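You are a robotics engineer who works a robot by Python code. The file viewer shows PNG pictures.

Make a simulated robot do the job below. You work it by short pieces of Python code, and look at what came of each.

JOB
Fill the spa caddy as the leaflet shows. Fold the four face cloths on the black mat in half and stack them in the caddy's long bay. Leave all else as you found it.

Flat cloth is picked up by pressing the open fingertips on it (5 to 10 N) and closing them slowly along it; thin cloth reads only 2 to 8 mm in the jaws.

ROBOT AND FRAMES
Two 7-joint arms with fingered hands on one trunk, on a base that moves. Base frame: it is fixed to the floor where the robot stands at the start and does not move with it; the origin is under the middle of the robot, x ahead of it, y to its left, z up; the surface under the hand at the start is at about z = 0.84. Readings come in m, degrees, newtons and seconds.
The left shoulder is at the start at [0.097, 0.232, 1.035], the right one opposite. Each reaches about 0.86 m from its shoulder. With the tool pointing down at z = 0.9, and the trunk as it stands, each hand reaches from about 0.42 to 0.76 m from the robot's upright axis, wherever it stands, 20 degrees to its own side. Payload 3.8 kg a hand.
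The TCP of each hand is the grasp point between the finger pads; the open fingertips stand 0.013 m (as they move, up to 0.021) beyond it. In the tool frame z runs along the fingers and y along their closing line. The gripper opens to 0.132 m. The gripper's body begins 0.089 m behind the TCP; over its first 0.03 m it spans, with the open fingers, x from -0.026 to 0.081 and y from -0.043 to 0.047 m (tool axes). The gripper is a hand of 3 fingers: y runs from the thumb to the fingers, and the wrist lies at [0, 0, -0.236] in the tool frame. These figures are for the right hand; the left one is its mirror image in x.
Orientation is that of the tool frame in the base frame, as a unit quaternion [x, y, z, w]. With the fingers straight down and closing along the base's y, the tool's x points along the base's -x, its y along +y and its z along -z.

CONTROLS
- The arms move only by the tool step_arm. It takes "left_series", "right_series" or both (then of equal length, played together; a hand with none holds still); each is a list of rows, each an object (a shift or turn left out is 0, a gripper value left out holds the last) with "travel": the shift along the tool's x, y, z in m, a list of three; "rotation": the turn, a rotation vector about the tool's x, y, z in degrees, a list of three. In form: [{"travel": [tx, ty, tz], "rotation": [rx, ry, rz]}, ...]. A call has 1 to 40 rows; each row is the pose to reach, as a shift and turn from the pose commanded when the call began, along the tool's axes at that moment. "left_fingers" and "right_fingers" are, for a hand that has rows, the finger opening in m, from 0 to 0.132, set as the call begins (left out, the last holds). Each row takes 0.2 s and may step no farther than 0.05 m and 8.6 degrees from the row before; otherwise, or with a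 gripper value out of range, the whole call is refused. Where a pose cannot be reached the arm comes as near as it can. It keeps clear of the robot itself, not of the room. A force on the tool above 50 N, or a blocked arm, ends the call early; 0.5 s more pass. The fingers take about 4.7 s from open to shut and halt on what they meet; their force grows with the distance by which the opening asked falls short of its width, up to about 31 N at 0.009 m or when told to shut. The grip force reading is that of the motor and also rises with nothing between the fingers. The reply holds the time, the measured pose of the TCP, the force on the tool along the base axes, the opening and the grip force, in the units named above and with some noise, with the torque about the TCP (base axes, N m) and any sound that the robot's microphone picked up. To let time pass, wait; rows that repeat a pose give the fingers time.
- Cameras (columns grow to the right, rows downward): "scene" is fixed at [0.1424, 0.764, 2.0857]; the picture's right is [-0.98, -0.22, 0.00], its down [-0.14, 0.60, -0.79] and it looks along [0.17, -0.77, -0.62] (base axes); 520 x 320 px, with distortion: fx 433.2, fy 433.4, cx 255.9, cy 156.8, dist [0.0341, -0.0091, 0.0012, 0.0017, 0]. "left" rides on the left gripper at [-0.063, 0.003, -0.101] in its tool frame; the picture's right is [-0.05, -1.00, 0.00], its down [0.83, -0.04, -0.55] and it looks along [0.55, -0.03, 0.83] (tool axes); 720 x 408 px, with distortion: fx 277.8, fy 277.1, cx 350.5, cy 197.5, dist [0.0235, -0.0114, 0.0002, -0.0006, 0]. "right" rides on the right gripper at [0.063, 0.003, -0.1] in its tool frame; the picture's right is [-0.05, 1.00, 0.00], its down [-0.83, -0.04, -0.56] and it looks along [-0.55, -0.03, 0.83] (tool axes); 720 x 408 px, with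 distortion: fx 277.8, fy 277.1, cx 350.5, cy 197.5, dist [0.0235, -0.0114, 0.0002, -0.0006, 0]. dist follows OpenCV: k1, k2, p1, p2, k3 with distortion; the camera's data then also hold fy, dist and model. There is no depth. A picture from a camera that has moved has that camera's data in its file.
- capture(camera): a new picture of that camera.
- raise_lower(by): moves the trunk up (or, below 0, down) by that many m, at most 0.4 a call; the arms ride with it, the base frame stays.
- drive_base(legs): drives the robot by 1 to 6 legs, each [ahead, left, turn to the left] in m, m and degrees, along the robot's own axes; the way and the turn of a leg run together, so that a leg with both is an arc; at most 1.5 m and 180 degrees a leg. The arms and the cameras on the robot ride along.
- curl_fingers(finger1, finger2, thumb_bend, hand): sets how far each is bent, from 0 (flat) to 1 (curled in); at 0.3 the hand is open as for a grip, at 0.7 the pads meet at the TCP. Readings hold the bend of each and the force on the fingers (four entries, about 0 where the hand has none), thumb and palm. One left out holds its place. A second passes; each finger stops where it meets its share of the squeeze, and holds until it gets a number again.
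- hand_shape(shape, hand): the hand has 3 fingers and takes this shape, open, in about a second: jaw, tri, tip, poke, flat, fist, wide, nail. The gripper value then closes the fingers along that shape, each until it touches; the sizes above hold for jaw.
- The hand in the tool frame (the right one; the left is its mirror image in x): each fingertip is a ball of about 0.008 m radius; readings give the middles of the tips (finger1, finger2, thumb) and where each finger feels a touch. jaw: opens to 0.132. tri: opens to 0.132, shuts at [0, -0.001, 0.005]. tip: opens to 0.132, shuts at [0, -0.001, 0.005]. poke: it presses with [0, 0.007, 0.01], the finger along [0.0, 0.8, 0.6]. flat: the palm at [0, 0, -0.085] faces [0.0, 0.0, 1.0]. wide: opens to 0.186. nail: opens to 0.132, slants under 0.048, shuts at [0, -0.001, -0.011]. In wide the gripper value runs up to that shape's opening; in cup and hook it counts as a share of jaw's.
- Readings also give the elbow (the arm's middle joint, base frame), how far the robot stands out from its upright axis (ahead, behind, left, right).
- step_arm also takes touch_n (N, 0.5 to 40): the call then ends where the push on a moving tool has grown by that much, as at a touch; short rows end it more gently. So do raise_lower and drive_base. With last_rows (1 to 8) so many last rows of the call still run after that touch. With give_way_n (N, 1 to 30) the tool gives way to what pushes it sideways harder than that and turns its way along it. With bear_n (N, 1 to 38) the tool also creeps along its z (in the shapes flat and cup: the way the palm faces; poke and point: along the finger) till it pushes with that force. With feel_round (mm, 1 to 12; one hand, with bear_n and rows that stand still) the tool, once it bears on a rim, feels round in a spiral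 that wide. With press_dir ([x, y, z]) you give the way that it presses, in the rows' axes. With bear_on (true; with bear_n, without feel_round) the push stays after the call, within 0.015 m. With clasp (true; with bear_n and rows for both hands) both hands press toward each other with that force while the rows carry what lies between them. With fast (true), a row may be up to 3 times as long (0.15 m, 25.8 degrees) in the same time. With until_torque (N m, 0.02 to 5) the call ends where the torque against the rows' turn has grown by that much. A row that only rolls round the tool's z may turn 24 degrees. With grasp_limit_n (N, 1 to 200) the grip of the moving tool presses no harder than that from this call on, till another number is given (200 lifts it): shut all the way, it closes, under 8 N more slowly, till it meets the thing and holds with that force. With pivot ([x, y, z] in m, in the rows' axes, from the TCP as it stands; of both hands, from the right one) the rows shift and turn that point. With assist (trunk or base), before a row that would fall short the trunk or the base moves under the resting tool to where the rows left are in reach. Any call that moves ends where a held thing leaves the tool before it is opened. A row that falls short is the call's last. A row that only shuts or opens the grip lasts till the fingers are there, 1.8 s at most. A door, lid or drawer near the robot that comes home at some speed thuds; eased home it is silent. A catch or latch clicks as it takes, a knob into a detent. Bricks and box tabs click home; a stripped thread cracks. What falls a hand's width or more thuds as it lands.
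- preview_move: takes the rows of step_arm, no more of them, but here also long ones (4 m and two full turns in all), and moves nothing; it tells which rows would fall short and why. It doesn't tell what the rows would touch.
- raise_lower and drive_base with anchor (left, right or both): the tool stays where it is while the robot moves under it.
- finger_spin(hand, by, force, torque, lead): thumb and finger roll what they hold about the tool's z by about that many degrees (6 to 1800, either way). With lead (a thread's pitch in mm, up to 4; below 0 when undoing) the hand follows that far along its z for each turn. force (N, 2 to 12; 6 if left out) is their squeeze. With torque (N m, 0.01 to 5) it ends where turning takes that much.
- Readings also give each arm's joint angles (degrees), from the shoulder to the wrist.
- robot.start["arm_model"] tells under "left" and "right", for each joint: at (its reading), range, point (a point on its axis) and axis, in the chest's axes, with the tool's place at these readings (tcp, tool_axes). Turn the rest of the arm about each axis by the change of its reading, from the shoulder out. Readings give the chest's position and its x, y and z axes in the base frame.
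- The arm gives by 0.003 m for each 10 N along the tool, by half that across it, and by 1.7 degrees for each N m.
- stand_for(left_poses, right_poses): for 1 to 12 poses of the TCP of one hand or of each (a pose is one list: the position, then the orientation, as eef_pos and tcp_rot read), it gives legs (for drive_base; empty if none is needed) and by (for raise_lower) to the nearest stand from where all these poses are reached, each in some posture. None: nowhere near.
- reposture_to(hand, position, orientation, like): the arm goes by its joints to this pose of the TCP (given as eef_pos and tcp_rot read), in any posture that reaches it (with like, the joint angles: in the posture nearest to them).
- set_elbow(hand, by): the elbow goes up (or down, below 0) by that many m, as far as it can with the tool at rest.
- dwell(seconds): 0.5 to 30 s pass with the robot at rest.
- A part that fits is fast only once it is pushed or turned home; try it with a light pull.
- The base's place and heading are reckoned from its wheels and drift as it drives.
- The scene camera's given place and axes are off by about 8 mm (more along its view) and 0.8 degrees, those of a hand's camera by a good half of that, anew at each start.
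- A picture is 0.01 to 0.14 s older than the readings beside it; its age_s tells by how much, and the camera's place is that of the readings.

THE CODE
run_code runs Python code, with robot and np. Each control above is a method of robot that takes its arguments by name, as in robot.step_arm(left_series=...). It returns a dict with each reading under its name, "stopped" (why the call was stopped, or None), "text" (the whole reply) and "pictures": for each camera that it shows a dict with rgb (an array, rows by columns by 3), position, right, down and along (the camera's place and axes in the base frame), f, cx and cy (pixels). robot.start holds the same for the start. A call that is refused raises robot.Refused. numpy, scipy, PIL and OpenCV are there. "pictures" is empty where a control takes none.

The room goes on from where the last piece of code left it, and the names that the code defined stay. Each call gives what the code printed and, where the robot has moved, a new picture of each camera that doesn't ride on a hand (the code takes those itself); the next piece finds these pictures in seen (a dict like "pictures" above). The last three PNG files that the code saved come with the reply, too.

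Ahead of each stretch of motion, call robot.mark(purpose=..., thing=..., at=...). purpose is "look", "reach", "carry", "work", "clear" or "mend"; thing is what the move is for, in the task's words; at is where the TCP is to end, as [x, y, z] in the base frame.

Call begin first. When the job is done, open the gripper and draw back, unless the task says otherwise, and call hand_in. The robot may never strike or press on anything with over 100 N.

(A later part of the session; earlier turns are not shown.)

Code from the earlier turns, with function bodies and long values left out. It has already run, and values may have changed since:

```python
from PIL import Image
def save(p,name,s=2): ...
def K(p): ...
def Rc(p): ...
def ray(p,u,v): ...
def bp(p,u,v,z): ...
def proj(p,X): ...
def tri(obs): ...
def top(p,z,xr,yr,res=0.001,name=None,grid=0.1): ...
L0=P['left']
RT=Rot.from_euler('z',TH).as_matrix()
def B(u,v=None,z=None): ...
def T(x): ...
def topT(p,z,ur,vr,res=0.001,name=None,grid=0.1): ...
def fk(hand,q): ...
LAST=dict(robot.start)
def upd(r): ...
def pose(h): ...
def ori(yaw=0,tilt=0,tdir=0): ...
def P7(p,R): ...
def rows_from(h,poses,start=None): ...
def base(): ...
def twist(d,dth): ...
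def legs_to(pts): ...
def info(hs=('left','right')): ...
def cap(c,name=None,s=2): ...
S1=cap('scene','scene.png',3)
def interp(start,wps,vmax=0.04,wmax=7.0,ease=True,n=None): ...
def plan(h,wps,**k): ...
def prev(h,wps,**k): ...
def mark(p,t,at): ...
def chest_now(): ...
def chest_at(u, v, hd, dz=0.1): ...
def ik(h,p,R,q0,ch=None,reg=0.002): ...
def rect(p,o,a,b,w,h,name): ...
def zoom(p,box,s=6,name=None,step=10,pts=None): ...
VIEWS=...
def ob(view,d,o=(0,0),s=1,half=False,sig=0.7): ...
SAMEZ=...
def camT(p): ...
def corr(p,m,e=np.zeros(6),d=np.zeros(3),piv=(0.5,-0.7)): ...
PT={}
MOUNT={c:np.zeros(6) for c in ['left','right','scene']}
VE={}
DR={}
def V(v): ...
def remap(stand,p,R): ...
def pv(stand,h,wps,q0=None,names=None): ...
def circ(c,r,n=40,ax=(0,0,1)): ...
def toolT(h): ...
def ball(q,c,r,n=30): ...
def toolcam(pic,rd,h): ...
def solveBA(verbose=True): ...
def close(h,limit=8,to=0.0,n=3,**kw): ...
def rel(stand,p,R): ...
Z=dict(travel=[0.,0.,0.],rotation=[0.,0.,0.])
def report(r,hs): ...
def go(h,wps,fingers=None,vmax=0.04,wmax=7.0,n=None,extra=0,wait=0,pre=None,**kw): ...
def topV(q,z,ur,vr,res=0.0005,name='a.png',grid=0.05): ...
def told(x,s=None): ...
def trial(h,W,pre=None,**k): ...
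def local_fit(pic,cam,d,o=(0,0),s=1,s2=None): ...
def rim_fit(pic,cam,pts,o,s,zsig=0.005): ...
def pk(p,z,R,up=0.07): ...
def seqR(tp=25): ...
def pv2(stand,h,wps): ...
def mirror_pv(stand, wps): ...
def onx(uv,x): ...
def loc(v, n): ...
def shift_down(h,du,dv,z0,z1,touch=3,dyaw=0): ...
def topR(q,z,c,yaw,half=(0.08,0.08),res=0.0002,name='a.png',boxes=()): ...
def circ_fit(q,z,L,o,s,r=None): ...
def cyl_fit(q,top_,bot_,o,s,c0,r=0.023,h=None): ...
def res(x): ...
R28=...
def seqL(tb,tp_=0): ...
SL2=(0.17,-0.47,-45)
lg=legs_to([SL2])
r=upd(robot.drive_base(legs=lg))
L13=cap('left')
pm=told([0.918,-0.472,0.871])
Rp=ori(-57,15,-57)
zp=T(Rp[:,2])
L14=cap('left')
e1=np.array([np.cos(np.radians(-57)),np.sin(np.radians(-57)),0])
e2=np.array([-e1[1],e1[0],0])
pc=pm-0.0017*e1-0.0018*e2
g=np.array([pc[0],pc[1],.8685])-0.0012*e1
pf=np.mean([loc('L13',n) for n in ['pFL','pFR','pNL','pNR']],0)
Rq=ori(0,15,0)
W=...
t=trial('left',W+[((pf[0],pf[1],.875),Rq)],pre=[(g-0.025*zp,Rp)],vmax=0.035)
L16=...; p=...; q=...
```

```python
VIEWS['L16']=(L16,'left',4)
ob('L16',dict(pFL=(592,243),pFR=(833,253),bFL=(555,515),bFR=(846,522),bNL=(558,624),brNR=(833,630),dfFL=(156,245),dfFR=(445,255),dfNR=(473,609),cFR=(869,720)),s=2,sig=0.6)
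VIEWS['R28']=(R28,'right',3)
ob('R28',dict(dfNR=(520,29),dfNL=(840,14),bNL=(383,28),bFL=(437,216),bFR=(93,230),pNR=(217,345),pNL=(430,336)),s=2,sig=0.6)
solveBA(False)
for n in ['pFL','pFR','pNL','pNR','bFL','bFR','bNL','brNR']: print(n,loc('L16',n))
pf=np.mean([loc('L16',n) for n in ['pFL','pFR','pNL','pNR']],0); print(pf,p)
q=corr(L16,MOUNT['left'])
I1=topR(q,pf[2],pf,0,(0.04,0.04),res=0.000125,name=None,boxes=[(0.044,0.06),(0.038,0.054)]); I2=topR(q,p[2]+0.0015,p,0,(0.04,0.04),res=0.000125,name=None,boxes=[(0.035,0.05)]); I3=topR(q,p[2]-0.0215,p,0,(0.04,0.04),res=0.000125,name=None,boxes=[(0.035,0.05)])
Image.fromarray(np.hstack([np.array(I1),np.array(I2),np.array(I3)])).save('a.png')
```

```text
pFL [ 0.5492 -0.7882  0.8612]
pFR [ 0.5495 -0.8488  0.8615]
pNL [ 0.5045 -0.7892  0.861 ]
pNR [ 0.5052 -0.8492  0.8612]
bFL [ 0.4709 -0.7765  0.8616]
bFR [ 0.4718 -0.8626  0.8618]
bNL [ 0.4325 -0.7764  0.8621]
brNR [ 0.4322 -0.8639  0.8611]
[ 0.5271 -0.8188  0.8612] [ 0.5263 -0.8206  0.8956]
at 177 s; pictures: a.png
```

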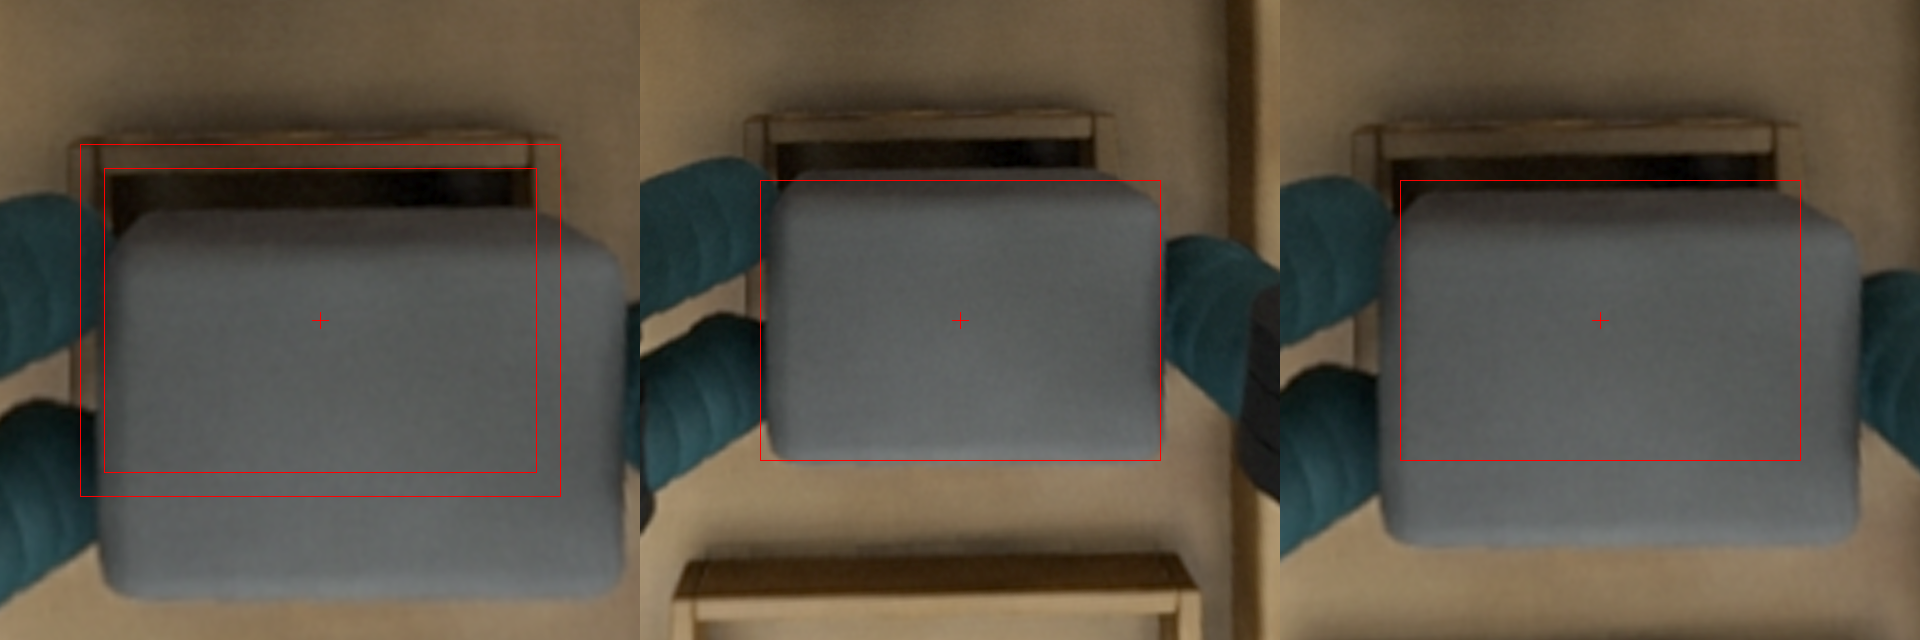

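```python
shift_down('left',.0011,.0028,.891,.868,dyaw=0.4)
L17=cap('left'); zoom(L17,(240,80,480,270),5,'a.png'); print(LAST.get('left_touch'))
q=corr(L14,MOUNT['left']); bc=told([1.032,-.395,.874]); topR(q,0.875,bc,-54,(0.06,0.05),res=0.000125,boxes=[(0.075,0.022)],name='b.png')
```

```text
t 179.0 baseT [ 0.17   -0.4656] -45.3 stopped stopped in row 7 (left hand): the force on the tool changed by as much as was asked; the commanded pose now lies on the row's line, as far along as the tool got
left T [ 0.5272 -0.8175  0.8788] z [ 0.26  0.01 -0.97] y [-0.01  1.    0.  ] gap 0.0458 gf 7.7 F [-0.1, 0.1, 0.3] q [110.1, 31.8, -81.1, 91.6, -99.1, 92.4, 39.1]
[[-0.0121, 0.0242, 0.0047], [0.0124, 0.0258, 0.0065], [-0.0009, -0.026, 0.0039]]
at 179 s; pictures: scene, a.png, b.png
```

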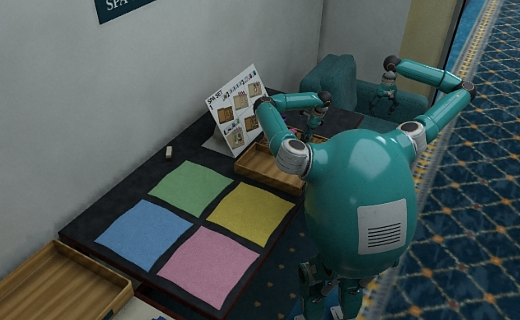

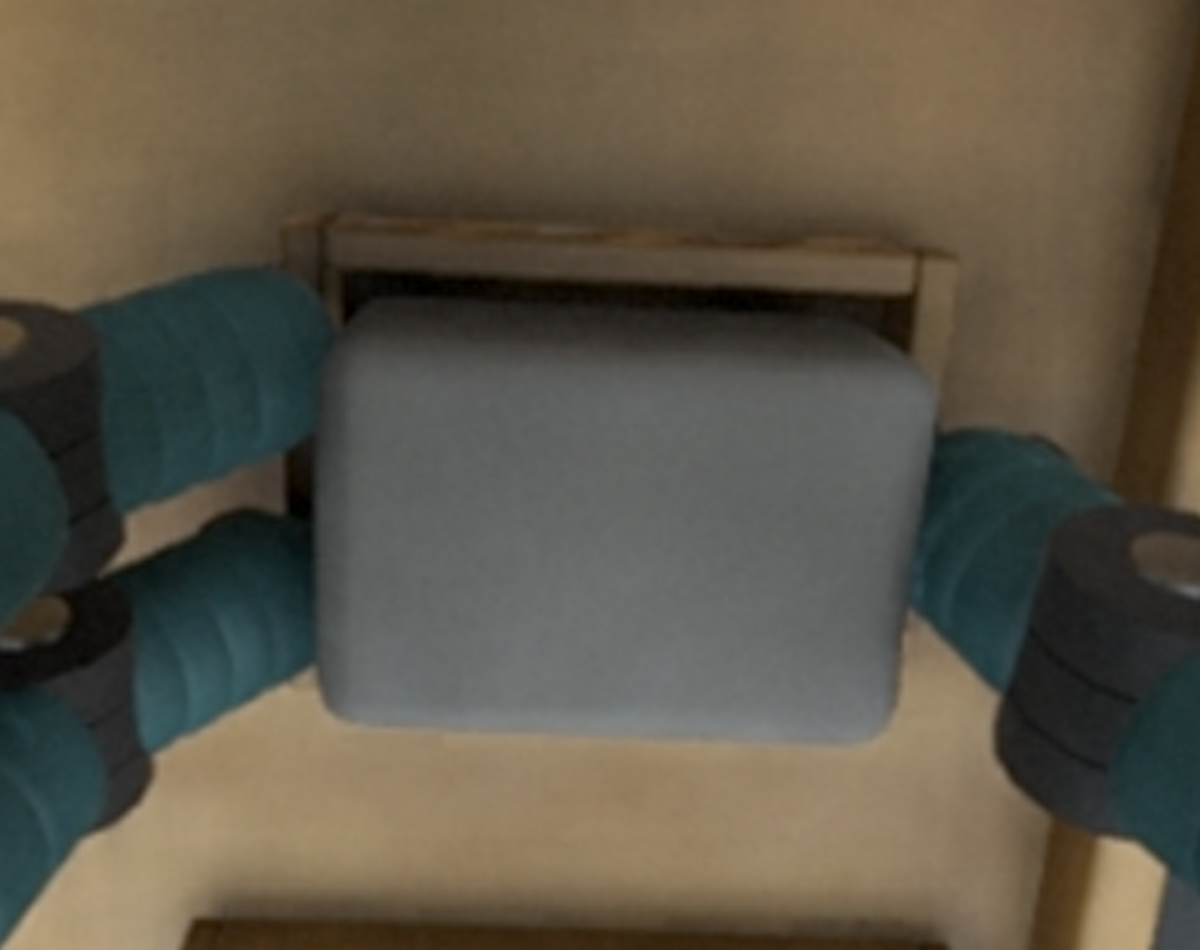

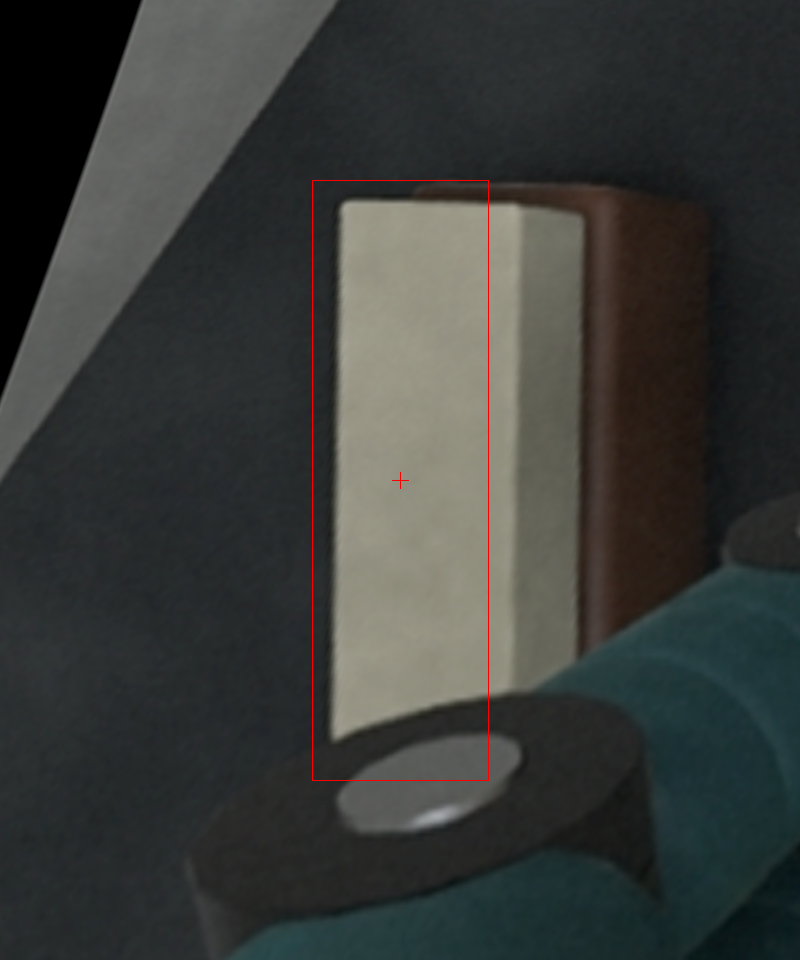

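```python
p,R=toolT('left')
Rbr=ori(-55,11,-55); zb_=T(Rbr[:,2]); bc=np.array([1.031,-.3965,.874]); g=np.array([bc[0],bc[1],.864])
W=[((.60,-.62,.99),ori(-20,14,-20)),((.78,-.42,.99),ori(-42,13,-42)),((.97,-.365,.96),Rbr),(g-0.075*zb_,Rbr),(g-0.055*zb_,Rbr)]
t=trial('left',W+[(g,Rbr)],pre=[(p+[-.004,0,.06],RT@R)],vmax=0.045); print(t)
if 'short' not in t:
    mark('reach','nail brush',g)
    go('left',W,pre=[(p+[-.004,0,.06],RT@R)],fingers=0.058,wait=3,vmax=0.045)
    L18=cap('left'); zoom(L18,(0,0,720,408),2,'left.png')
    zoom(L18,(280,30,440,250),5,'a.png'); zoom(L14,(50,50,210,210),6,'b.png')
```

```text
every row is in reach
t 185.5 baseT [ 0.17   -0.4655] -45.3 stopped None
left T [ 1.0247 -0.3882  0.9183] z [ 0.11 -0.16 -0.98] y [0.82 0.57 0.  ] gap 0.0575 gf 0.1 F [0.1, 0.1, 0.0] q [91.6, 82.4, -80.2, 33.2, -67.2, 78.6, -129.2]
at 186 s; pictures: scene, left.png, a.png, b.png
```

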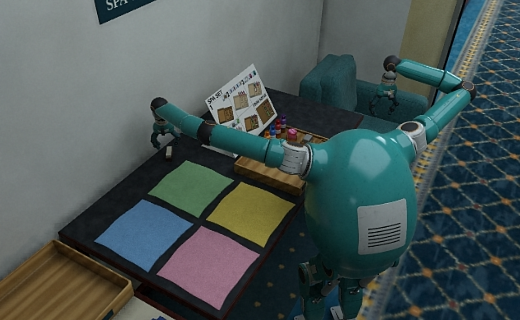

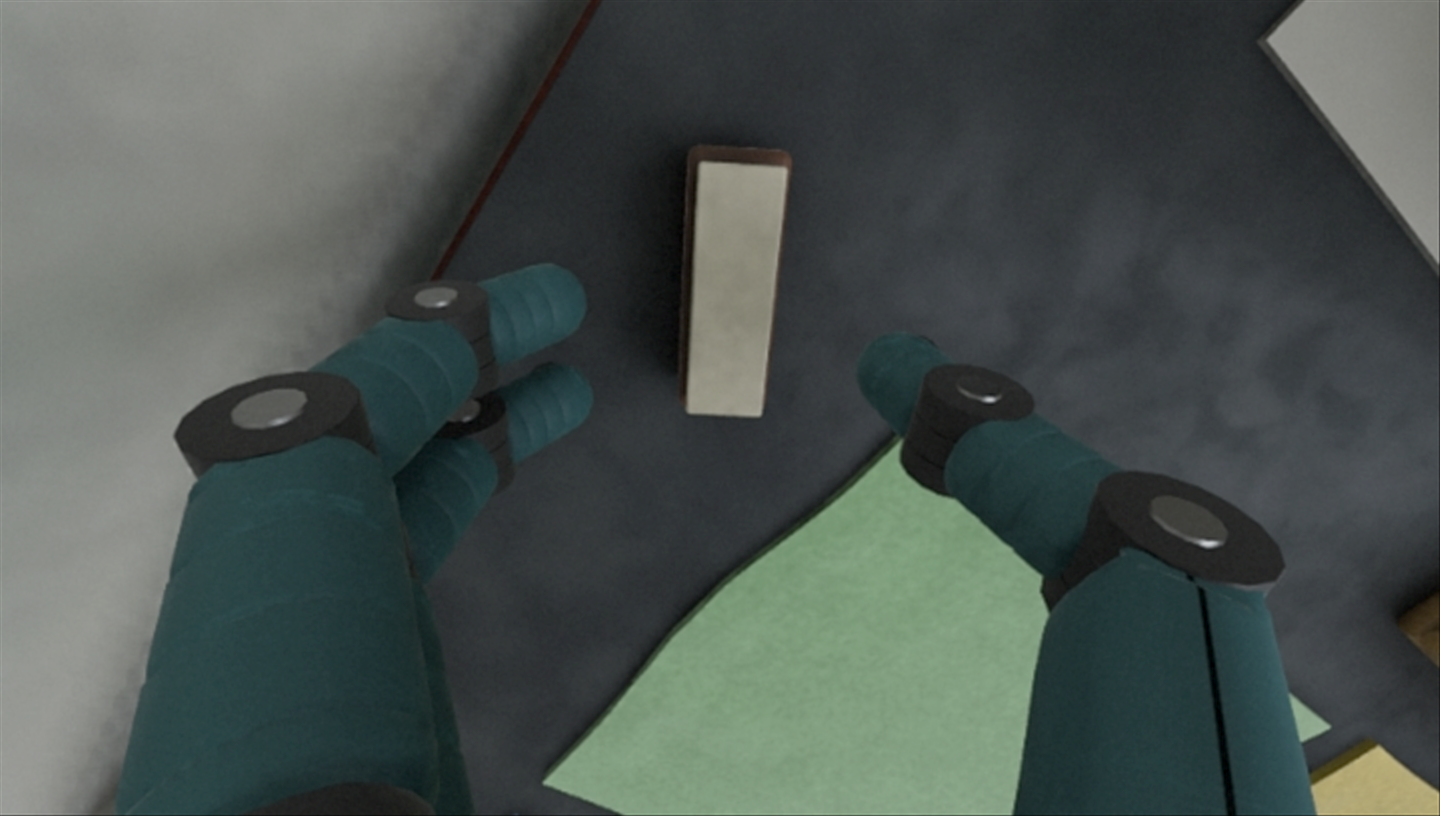

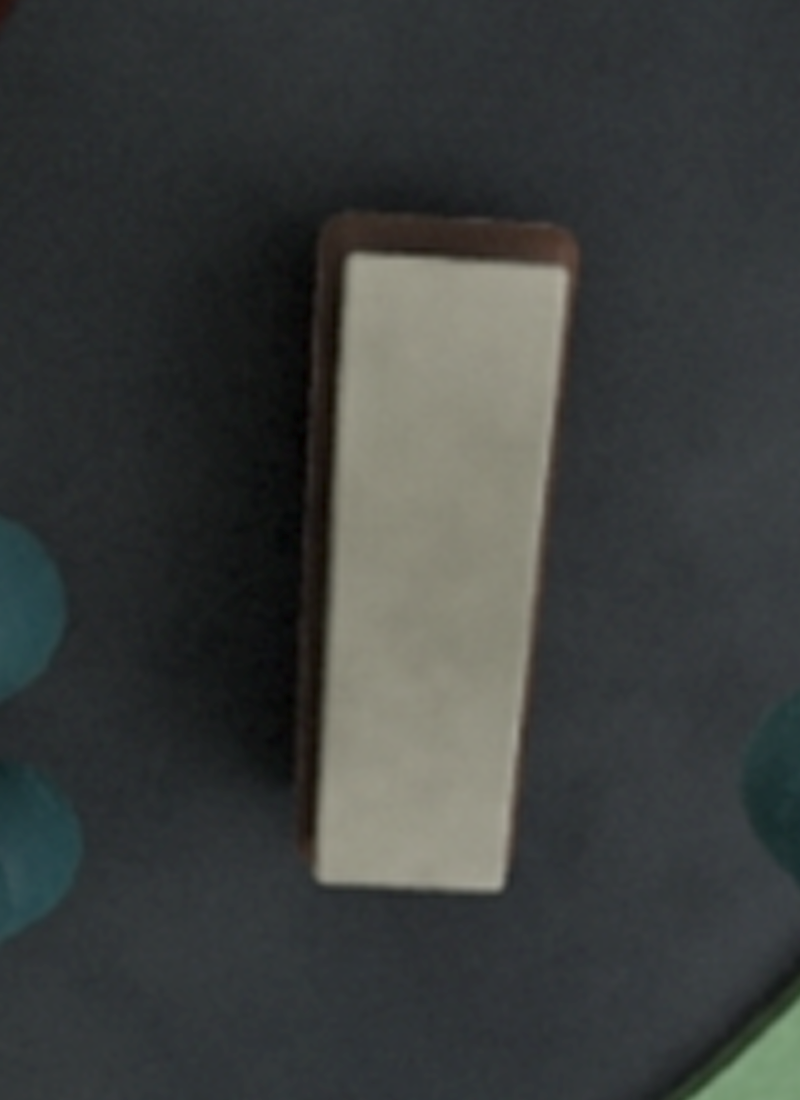

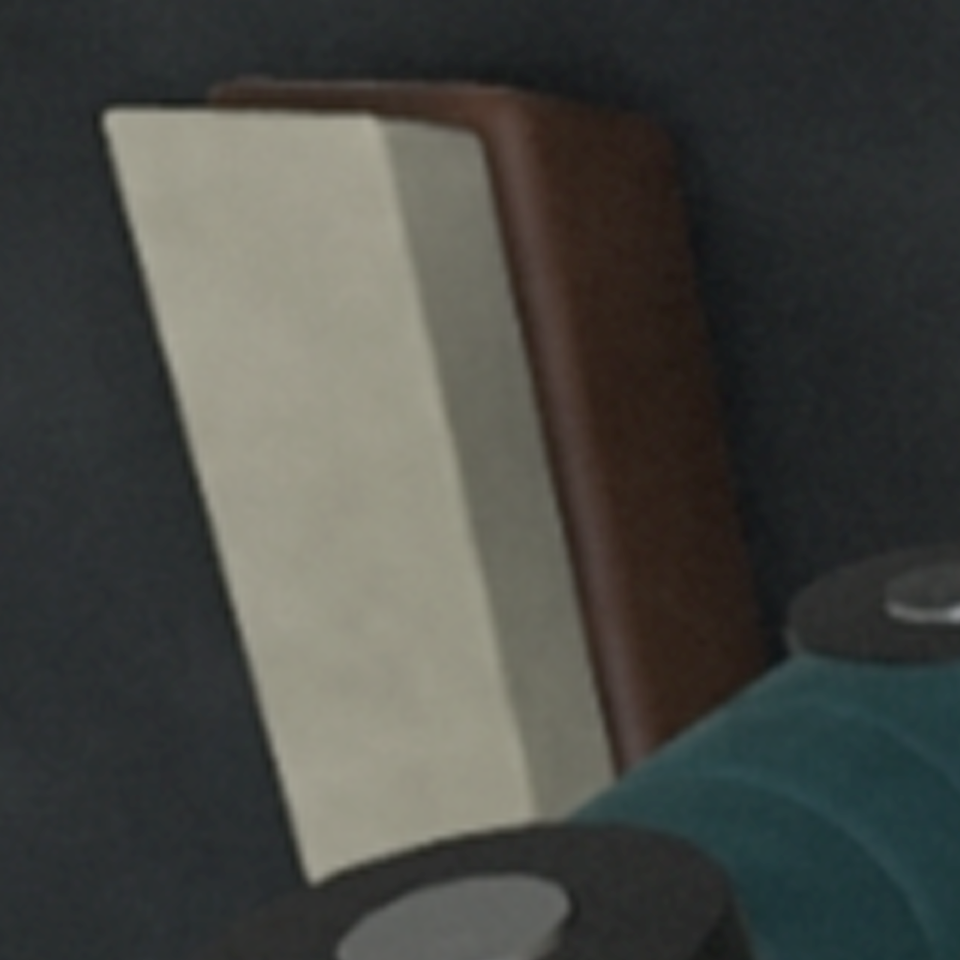

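```python
VIEWS['L18']=(L18,'left',4); VIEWS['L14']=(L14,'left',4)
ob('L18',dict(bsA=(346,252),bsB=(569,266),bsC=(504,892),bsD=(315,883)),(280,30),5,sig=0.4)
ob('L18',dict(gFL=(542,782),gNR=(1331,727),yFR=(1377,745),plateRL=(1263,41)),s=2,sig=0.8)
ob('L14',dict(bsA=(102,110),bsB=(378,117)),(50,50),6,sig=0.4)
ob('L14',dict(plateRL=(766,13),lBL=(1204,385)),s=2,sig=0.8)
ob('L7',dict(bsA=(425,189),bsB=(462,197),bsD=(382,289)),s=2,sig=0.7)
ob('L13',dict(bsA=(22,421),bsB=(69,421)),s=2,sig=0.8)
SAMEZ.append(['bsA','bsB','bsC','bsD'])
solveBA(False)
cs=np.array([loc('L18','bs'+k) for k in 'ABCD']); print(cs,cs.mean(0),[loc('L18',n) for n in ['gFL','plateRL','lBL']],[loc('L14',n) for n in ['bsA','plateRL']])
ax=cs[0]+cs[1]-cs[2]-cs[3]; yb=np.degrees(np.arctan2(ax[1],ax[0])); print(yb,np.linalg.norm(ax)/2,np.linalg.norm(cs[0]-cs[1]))
q14=V('L14'); d=PT['bsB']-PT['bsC']; nrm=np.array([d[1],-d[0],0]); nrm/=np.linalg.norm(nrm)
for nm,uv,o_ in [('bristle foot',(540,430),0),('wood foot',(725,430),0.003)]:
    r_=ray(q14,50+uv[0]/6,50+uv[1]/6); sgn=np.sign((q14['position']-PT['bsB'])@nrm); t=((PT['bsB']+sgn*o_*nrm-q14['position'])@nrm)/(r_@nrm); print(nm,(q14['position']+t*r_)[2]-PT['bsB'][2])
```

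```text
[[ 1.0552 -0.4185  0.8797]
 [ 1.0372 -0.431   0.8799]
 [ 0.9982 -0.3755  0.8798]
 [ 1.0163 -0.3627  0.8796]] [ 1.0267 -0.3969  0.8797] [array([ 0.9438, -0.1528,  0.8469]), array([ 0.9506, -0.5399,  0.8478]), array([ 0.7585, -0.5428,  0.8488])] [array([ 1.0555, -0.4175,  0.8789]), array([ 0.9509, -0.5388,  0.8461])]
-55.01220040193184 0.06796215262012914 0.02197539578806378
bristle foot -0.010832806171948595
wood foot -0.033735422518299196
at 186 s; pictures: none, as the robot has not moved
```

```python
c0=cs.mean(0); e1=np.array([np.cos(np.radians(-55)),np.sin(np.radians(-55)),0])
g=np.array([c0[0],c0[1],.867])-0.001*e1
go('left',[(g,Rbr)],fingers=0.04,vmax=0.014)
close('left',8,n=1); print(LAST.get('left_touch')); GR=toolT('left'); L19=cap('left')
bf=np.mean([loc('L16',n) for n in ['bFL','bFR','bNL','brNR']],0); print(bf)
Rq=ori(-90,11,-90)
W=[((.96,-.37,.96),Rbr),((.76,-.42,.99),ori(-65,11,-65)),((.55,-.60,.99),ori(-80,11,-80)),((.455,-.79,.965),Rq),((bf[0],bf[1]+.001,.94),Rq),((bf[0],bf[1]+.001,.895),Rq)]
t=trial('left',W+[((bf[0],bf[1],.875),Rq)],pre=[(g-0.025*zb_,Rbr)],vmax=0.042); print(t)
if 'short' not in t:
    mark('carry','nail brush',(bf[0],bf[1],.877))
    go('left',W,pre=[(g-0.025*zb_,Rbr)],vmax=0.042)
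    L20=cap('left'); zoom(L20,(0,0,720,408),2,'left.png')
    q=corr(L20,MOUNT['left']); p,R=toolT('left')
    I1=topR(q,bf[2],p,-90,(0.06,0.03),res=0.000125,name=None,boxes=[(0.087,0.039)]); I2=topR(q,p[2]+0.0125,p,-90,(0.06,0.03),res=0.000125,name=None,boxes=[(0.068,0.022)]); I3=topR(q,p[2]+0.001,p,-90,(0.06,0.03),res=0.000125,name=None,boxes=[(0.076,0.028)])
    Image.fromarray(np.hstack([np.array(I1),np.array(I2),np.array(I3)])).save('a.png')
```

```text
t 187.0 baseT [ 0.17   -0.4656] -45.3 stopped None
left T [ 1.0265 -0.3956  0.8675] z [ 0.11 -0.16 -0.98] y [ 0.82  0.57 -0.  ] gap 0.0407 gf 0.0 F [-0.1, 0.1, -0.3] q [86.0, 78.5, -79.1, 30.3, -64.9, 74.1, -130.6]
t 188.6 baseT [ 0.17   -0.4656] -45.3 stopped None
left T [ 1.0265 -0.3957  0.8678] z [ 0.11 -0.16 -0.98] y [ 0.82  0.57 -0.  ] gap 0.0273 gf 8.1 F [-0.1, 0.2, -0.3] q [86.0, 78.5, -79.1, 30.3, -65.0, 74.1, -130.6]
   tips [[-0.012, 0.0188, 0.0047], [0.0124, 0.0198, 0.004], [0.0001, -0.0217, 0.0039]] [3.2, 2.6, 0.1, 0.0, 5.8, 0.0]
[[-0.0108, 0.0133, 0.0055], [0.0121, 0.0129, 0.0038], [0.0006, -0.015, 0.0035]]
[ 0.4518 -0.8199  0.8617]
every row is in reach
t 194.3 baseT [ 0.17   -0.4656] -45.3 stopped None
left T [ 0.4541 -0.8224  0.8958] z [-0.   -0.19 -0.98] y [ 1.  0. -0.] gap 0.0273 gf 7.7 F [0.0, -0.1, -0.6] q [108.5, 36.7, -76.7, 103.4, -96.2, 78.8, -43.7]
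at 194 s; pictures: scene, left.png, a.png
```

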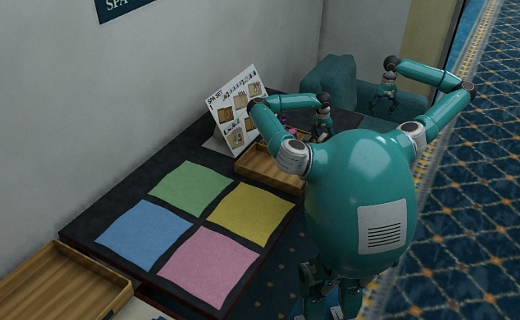

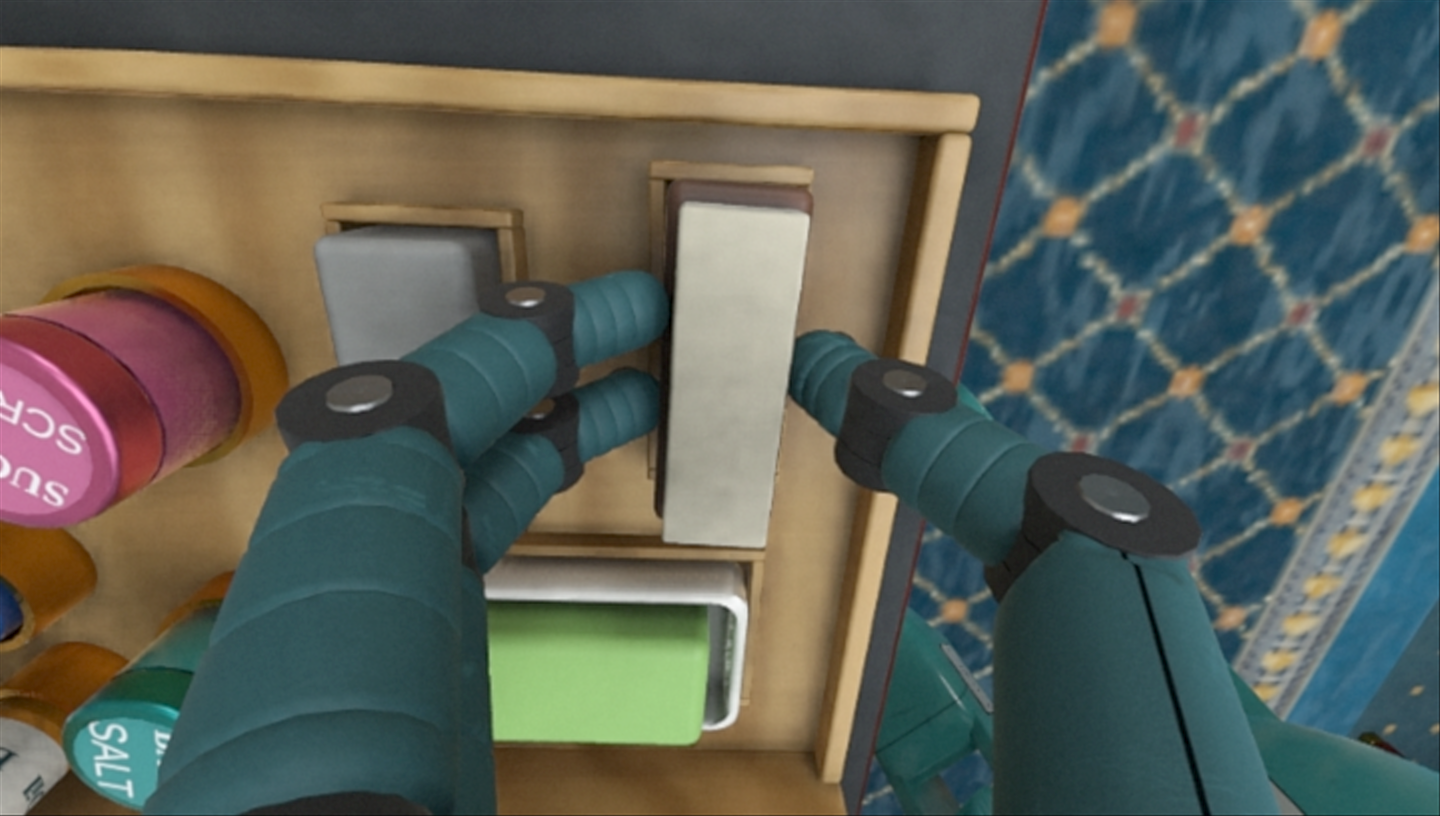

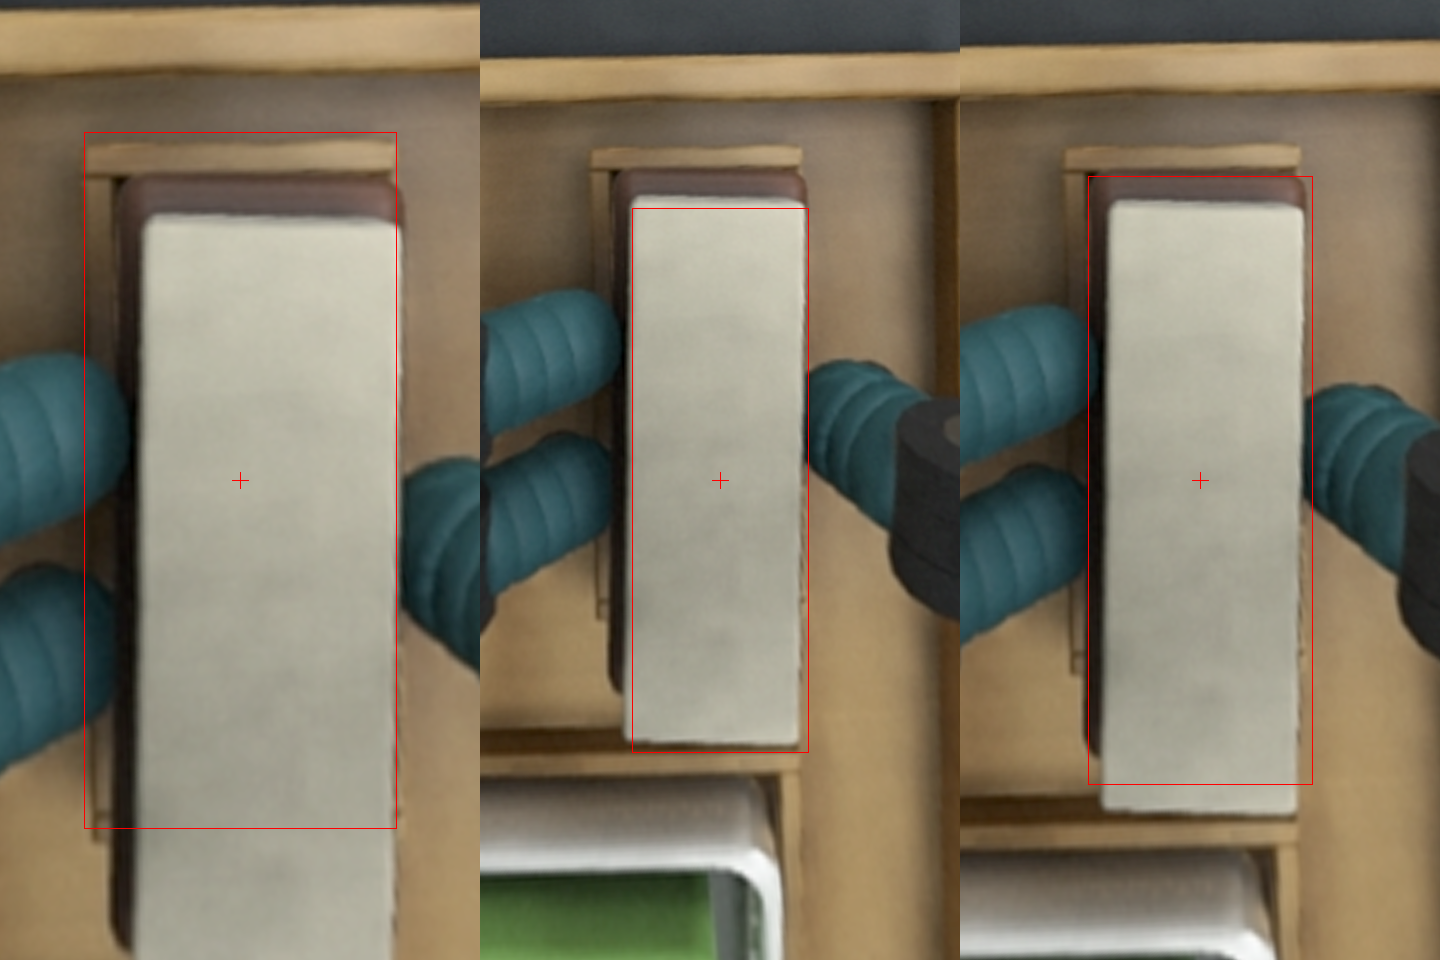

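```python
shift_down('left',-.0011,.0027,.891,.867,dyaw=1.3)
L21=cap('left'); zoom(L21,(240,50,480,300),4,'a.png'); print(LAST.get('left_touch'))
```

```text
t 196.1 baseT [ 0.17   -0.4656] -45.3 stopped stopped in row 7 (left hand): the force on the tool changed by as much as was asked; the commanded pose now lies on the row's line, as far along as the tool got
left T [ 0.4531 -0.8194  0.879 ] z [ 0.   -0.19 -0.98] y [ 1.    0.03 -0.  ] gap 0.0273 gf 8.0 F [0.1, 0.3, 0.3] q [107.8, 36.4, -78.8, 104.0, -97.9, 77.0, -41.2]
[[-0.0108, 0.0128, 0.0051], [0.0128, 0.0148, 0.007], [-0.0006, -0.0152, 0.0026]]
at 196 s; pictures: scene, a.png
```

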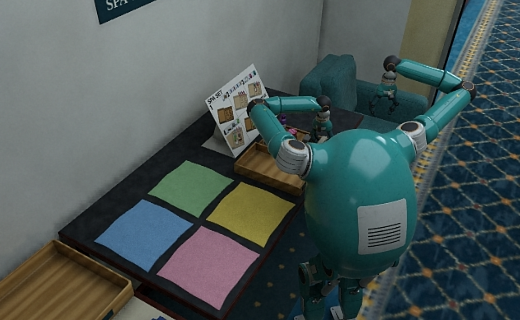

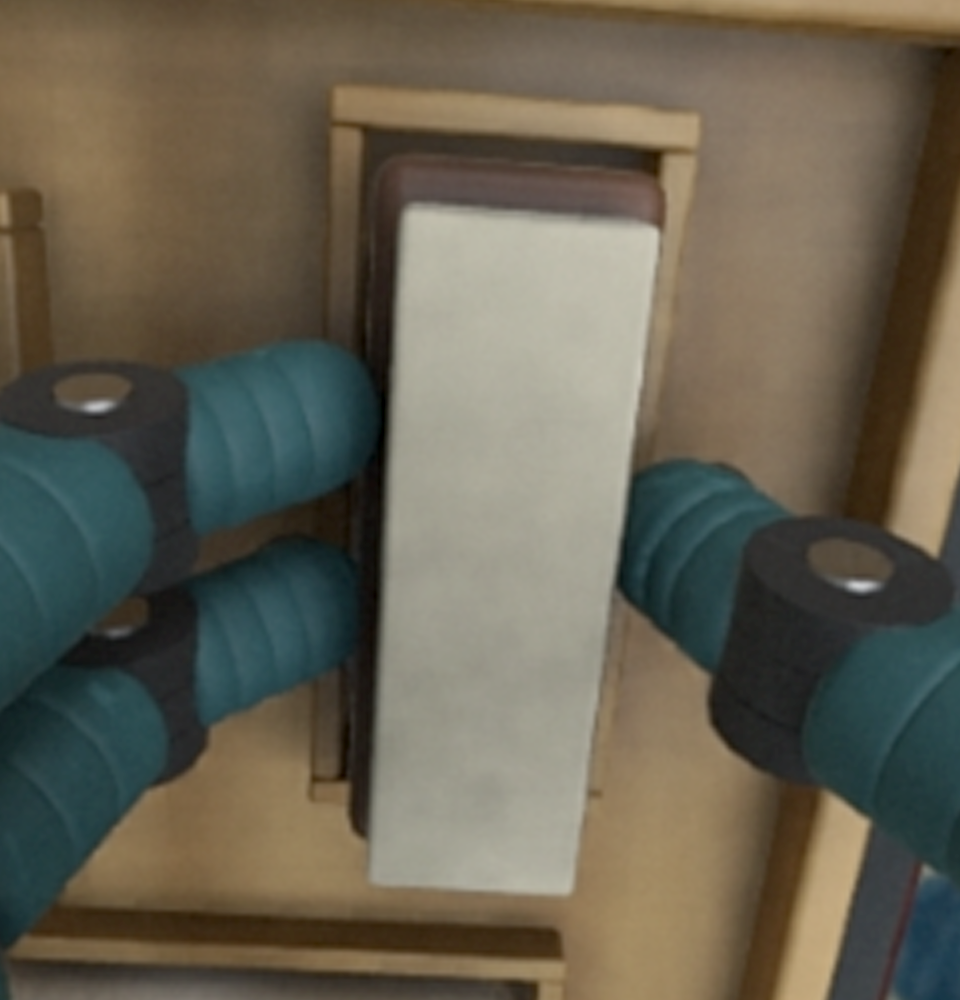

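```python
def pvb(stand,WL,WR):
    a=rows_from('left',[remap(stand,p,R) for p,R in WL]); b=rows_from('right',[remap(stand,p,R) for p,R in WR])
    try: t=robot.preview_move(left_series=a,right_series=b)['text']
    except robot.Refused as e: t='REFUSED '+str(e)
    return ' | '.join(l[:150] for l in t.split('\n') if 'fingertips' not in l)
CL={'yellow':np.mean([PT[n] for n in ['yFR','yNR','yFL','yNL']],0),'green':np.mean([PT[n] for n in ['gFR','gNR','gFL','gNL']],0)}
print(CL)
def pin(c,d=0.085,tl=0,tr=0,zs=(1.02,.86,1.02)):
    return [((c[0]+d,c[1],z),ori(0,tl,0)) for z in zs],[((c[0]-d,c[1],z),ori(0,tr,0)) for z in zs]
for st_ in [(0.02,-0.27,-20),(0.04,-0.25,-20),(0.05,-0.22,-25)]: print('yellow',st_,pvb(st_,*pin(CL['yellow'])))
for st_ in [(0.05,-0.52,-20),(0.07,-0.48,-25)]:
    WL=[((.6385,v,z),ori(0)) for v,z in [(-.42,1.02),(-.48,.97),(-.60,.89),(-.62,.98)]]; WR=[((p[0]-.17,p[1],p[2]),R) for p,R in WL]
    print('bay',st_,pvb(st_,WL,WR))
for st_,tl in [((0.18,-0.28,-20),0),((0.17,-0.28,-15),8),((0.18,-0.32,-12),10)]: print('green',st_,tl,pvb(st_,*pin(CL['green'],0.08,tl,tl,(.95,.86,1.0))))
qs=V('S'); 
for nm,uv,z in [('tbl FL',(683,957),.8445),('side tbl',(400,878),.75)]: print(nm,bp(qs,uv[0]/3,uv[1]/3,z))
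q0=V('L0')
for nm,uv,z in [('tblFL',(462,78),.84),('side corner',(432,92),.80),('side corner',(432,92),.72),('side corner',(415,130),.72)]: print(nm,bp(q0,uv[0]/2,uv[1]/2,z))
zoom(L0,(100,0,320,110),6,'a.png'); zoom(S1,(0,200,280,320),5,'b.png')
```

```text
{'yellow': array([ 0.5181, -0.283 ,  0.8478]), 'green': array([ 0.8114, -0.2803,  0.8478])}
yellow (0.02, -0.27, -20) every row is in reach
yellow (0.04, -0.25, -20) every row is in reach
yellow (0.05, -0.22, -25) every row is in reach
bay (0.05, -0.52, -20) every row is in reach
bay (0.07, -0.48, -25) every row is in reach
green (0.18, -0.28, -20) 0 every row is in reach
green (0.17, -0.28, -15) 8 every row is in reach
green (0.18, -0.32, -12) 10 every row is in reach
tbl FL [0.3453 0.1533 0.8445]
side tbl [0.7221 0.1914 0.75  ]
tblFL [0.3641 0.1666 0.84  ]
side corner [0.3451 0.1926 0.8   ]
side corner [0.3268 0.2219 0.72  ]
side corner [0.3009 0.23   0.72  ]
at 196 s; pictures: scene, a.png, b.png
```

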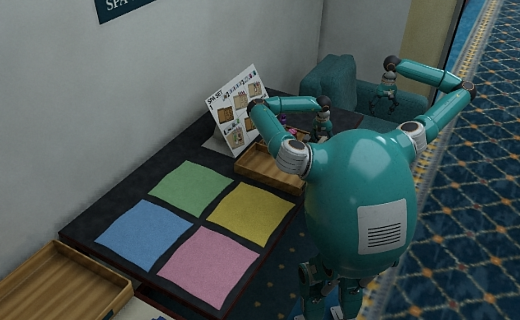

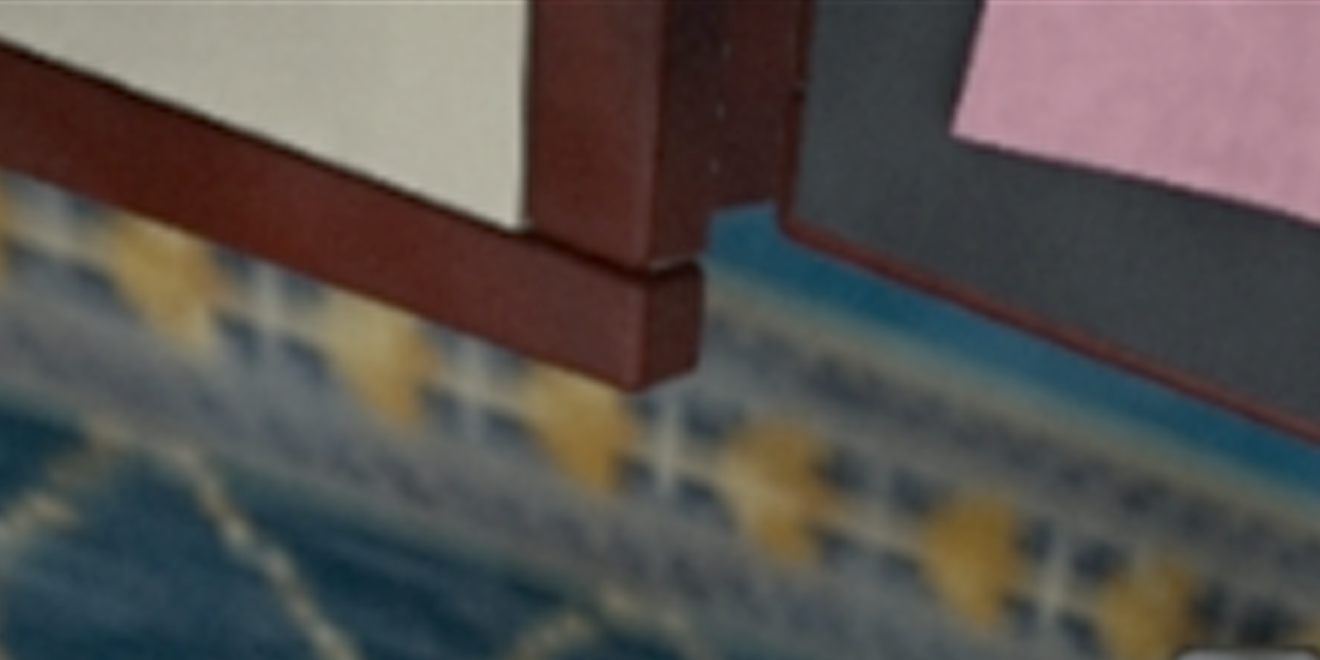

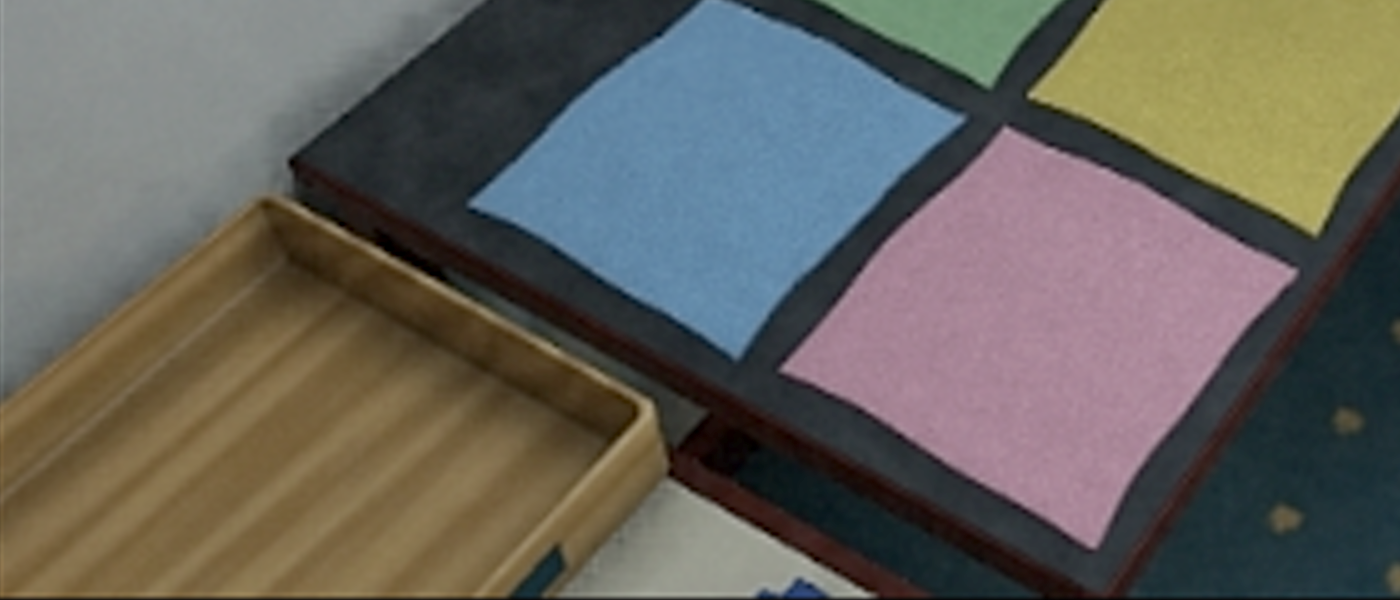

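```python
def go2(WL,WR,fl=None,fr=None,vmax=0.04,wmax=7,n=None,wait=0,extra=0,preL=None,preR=None,dry=False,ease=True,**kw):
    ser={}
    P={}
    for h,W,pre in [('left',WL,preL),('right',WR,preR)]:
        s=pose(h); P[h]=(s,[(B(p),R) for p,R in W],None if pre is None else [(B(p),R) for p,R in pre])
    npre=max([len(interp(s,pre,vmax=0.018)) for s,W,pre in P.values() if pre] or [0])
    first={h:(interp(s,pre,n=npre) if pre else []) for h,(s,W,pre) in P.items()}
    N=n or max(len(interp(first[h][-1] if first[h] else s,W,vmax=vmax,wmax=wmax))+len(first[h]) for h,(s,W,pre) in P.items())
    for h,(s,W,pre) in P.items():
        ps=first[h]+interp(first[h][-1] if first[h] else s,W,n=N-len(first[h]),ease=ease)
        rows=[Z]*wait+rows_from(h,ps,s); ser[h+'_series']=rows+[rows[-1]]*extra
    t=robot.preview_move(**ser)['text']
    if dry: return t
    if 'would fall short' in t: raise RuntimeError(t)
    if fl is not None: ser['left_fingers']=fl
    if fr is not None: ser['right_fingers']=fr
    r=upd(robot.step_arm(**ser,**kw)); report(r,['left','right']); return r
p,R=toolT('left')
mark('clear','nail brush',p+[0,0,.06])
go('left',None,pre=[(p-0.06*R[:,2],RT@R)],fingers=0.04,wait=3)
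L22=cap('left'); zoom(L22,(100,30,560,330),3,'a.png')
SY=(0.04,-0.25,-20); D=0.08; c=CL['yellow']
tl=rel(SY,(c[0]+D,c[1],1.02),ori(0)); tr=rel(SY,(c[0]-D,c[1],1.02),ori(0)); print(tl[0],tr[0])
mark('reach','yellow face cloth',(c[0],c[1],.86))
go2([((.53,-.77,1.015),ori(-62,5,-62)),tl],[((.40,-.78,1.03),ori(-35)),tr],fl=0.056,fr=0.056,vmax=0.035)
lg=legs_to([SY]); print(lg)
r=upd(robot.drive_base(legs=lg)); report(r,['left','right'])
L23=cap('left'); zoom(L23,(0,0,720,408),2,'left.png'); R30=cap('right'); zoom(R30,(0,0,720,408),2,'right.png')
```

```text
t 198.9 baseT [ 0.17   -0.4656] -45.3 stopped None
left T [ 0.4522 -0.8084  0.9378] z [-0.   -0.19 -0.98] y [ 1.    0.03 -0.01] gap 0.0399 gf 0.2 F [0.0, 0.1, -0.4] q [112.2, 39.5, -74.4, 106.7, -91.7, 81.4, -40.9]
[ 0.6605 -0.734   1.02  ] [ 0.5159 -0.6656  1.02  ]
t 202.2 baseT [ 0.17   -0.4656] -45.3 stopped None
left T [ 0.6612 -0.7334  1.0218] z [ 0.01  0.   -1.  ] y [0.43 0.9  0.01] gap 0.0554 gf 0.0 F [-0.3, 0.0, -0.5] q [115.4, 59.5, -73.1, 88.7, -77.2, 97.5, -14.0]
right T [ 0.5162 -0.6653  1.0209] z [ 0.  0. -1.] y [0.43 0.9  0.  ] gap 0.0546 gf 0.1 F [-0.1, 0.5, 0.0] q [123.1, 24.2, -67.3, 90.8, 103.0, -97.3, -14.8]
[[-0.22764994282437184, 0.11232945886726957, 25.299999999999997]]
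t 204.6 baseT [ 0.0358 -0.2444] -20.0 stopped None
left T [ 0.5971 -0.2817  1.0212] z [ 0.01  0.01 -1.  ] y [0.   1.   0.01] gap 0.0554 gf 0.1 F [0.1, -0.2, -0.4] q [115.4, 59.5, -73.1, 88.8, -77.3, 97.5, -14.0]
right T [ 0.4373 -0.2817  1.0204] z [-0.  0. -1.] y [0.01 1.   0.  ] gap 0.0546 gf 0.1 F [-0.4, 0.3, 0.0] q [123.0, 24.4, -67.3, 91.0, 102.9, -97.2, -14.7]
at 205 s; pictures: scene, a.png, left.png, right.png
```

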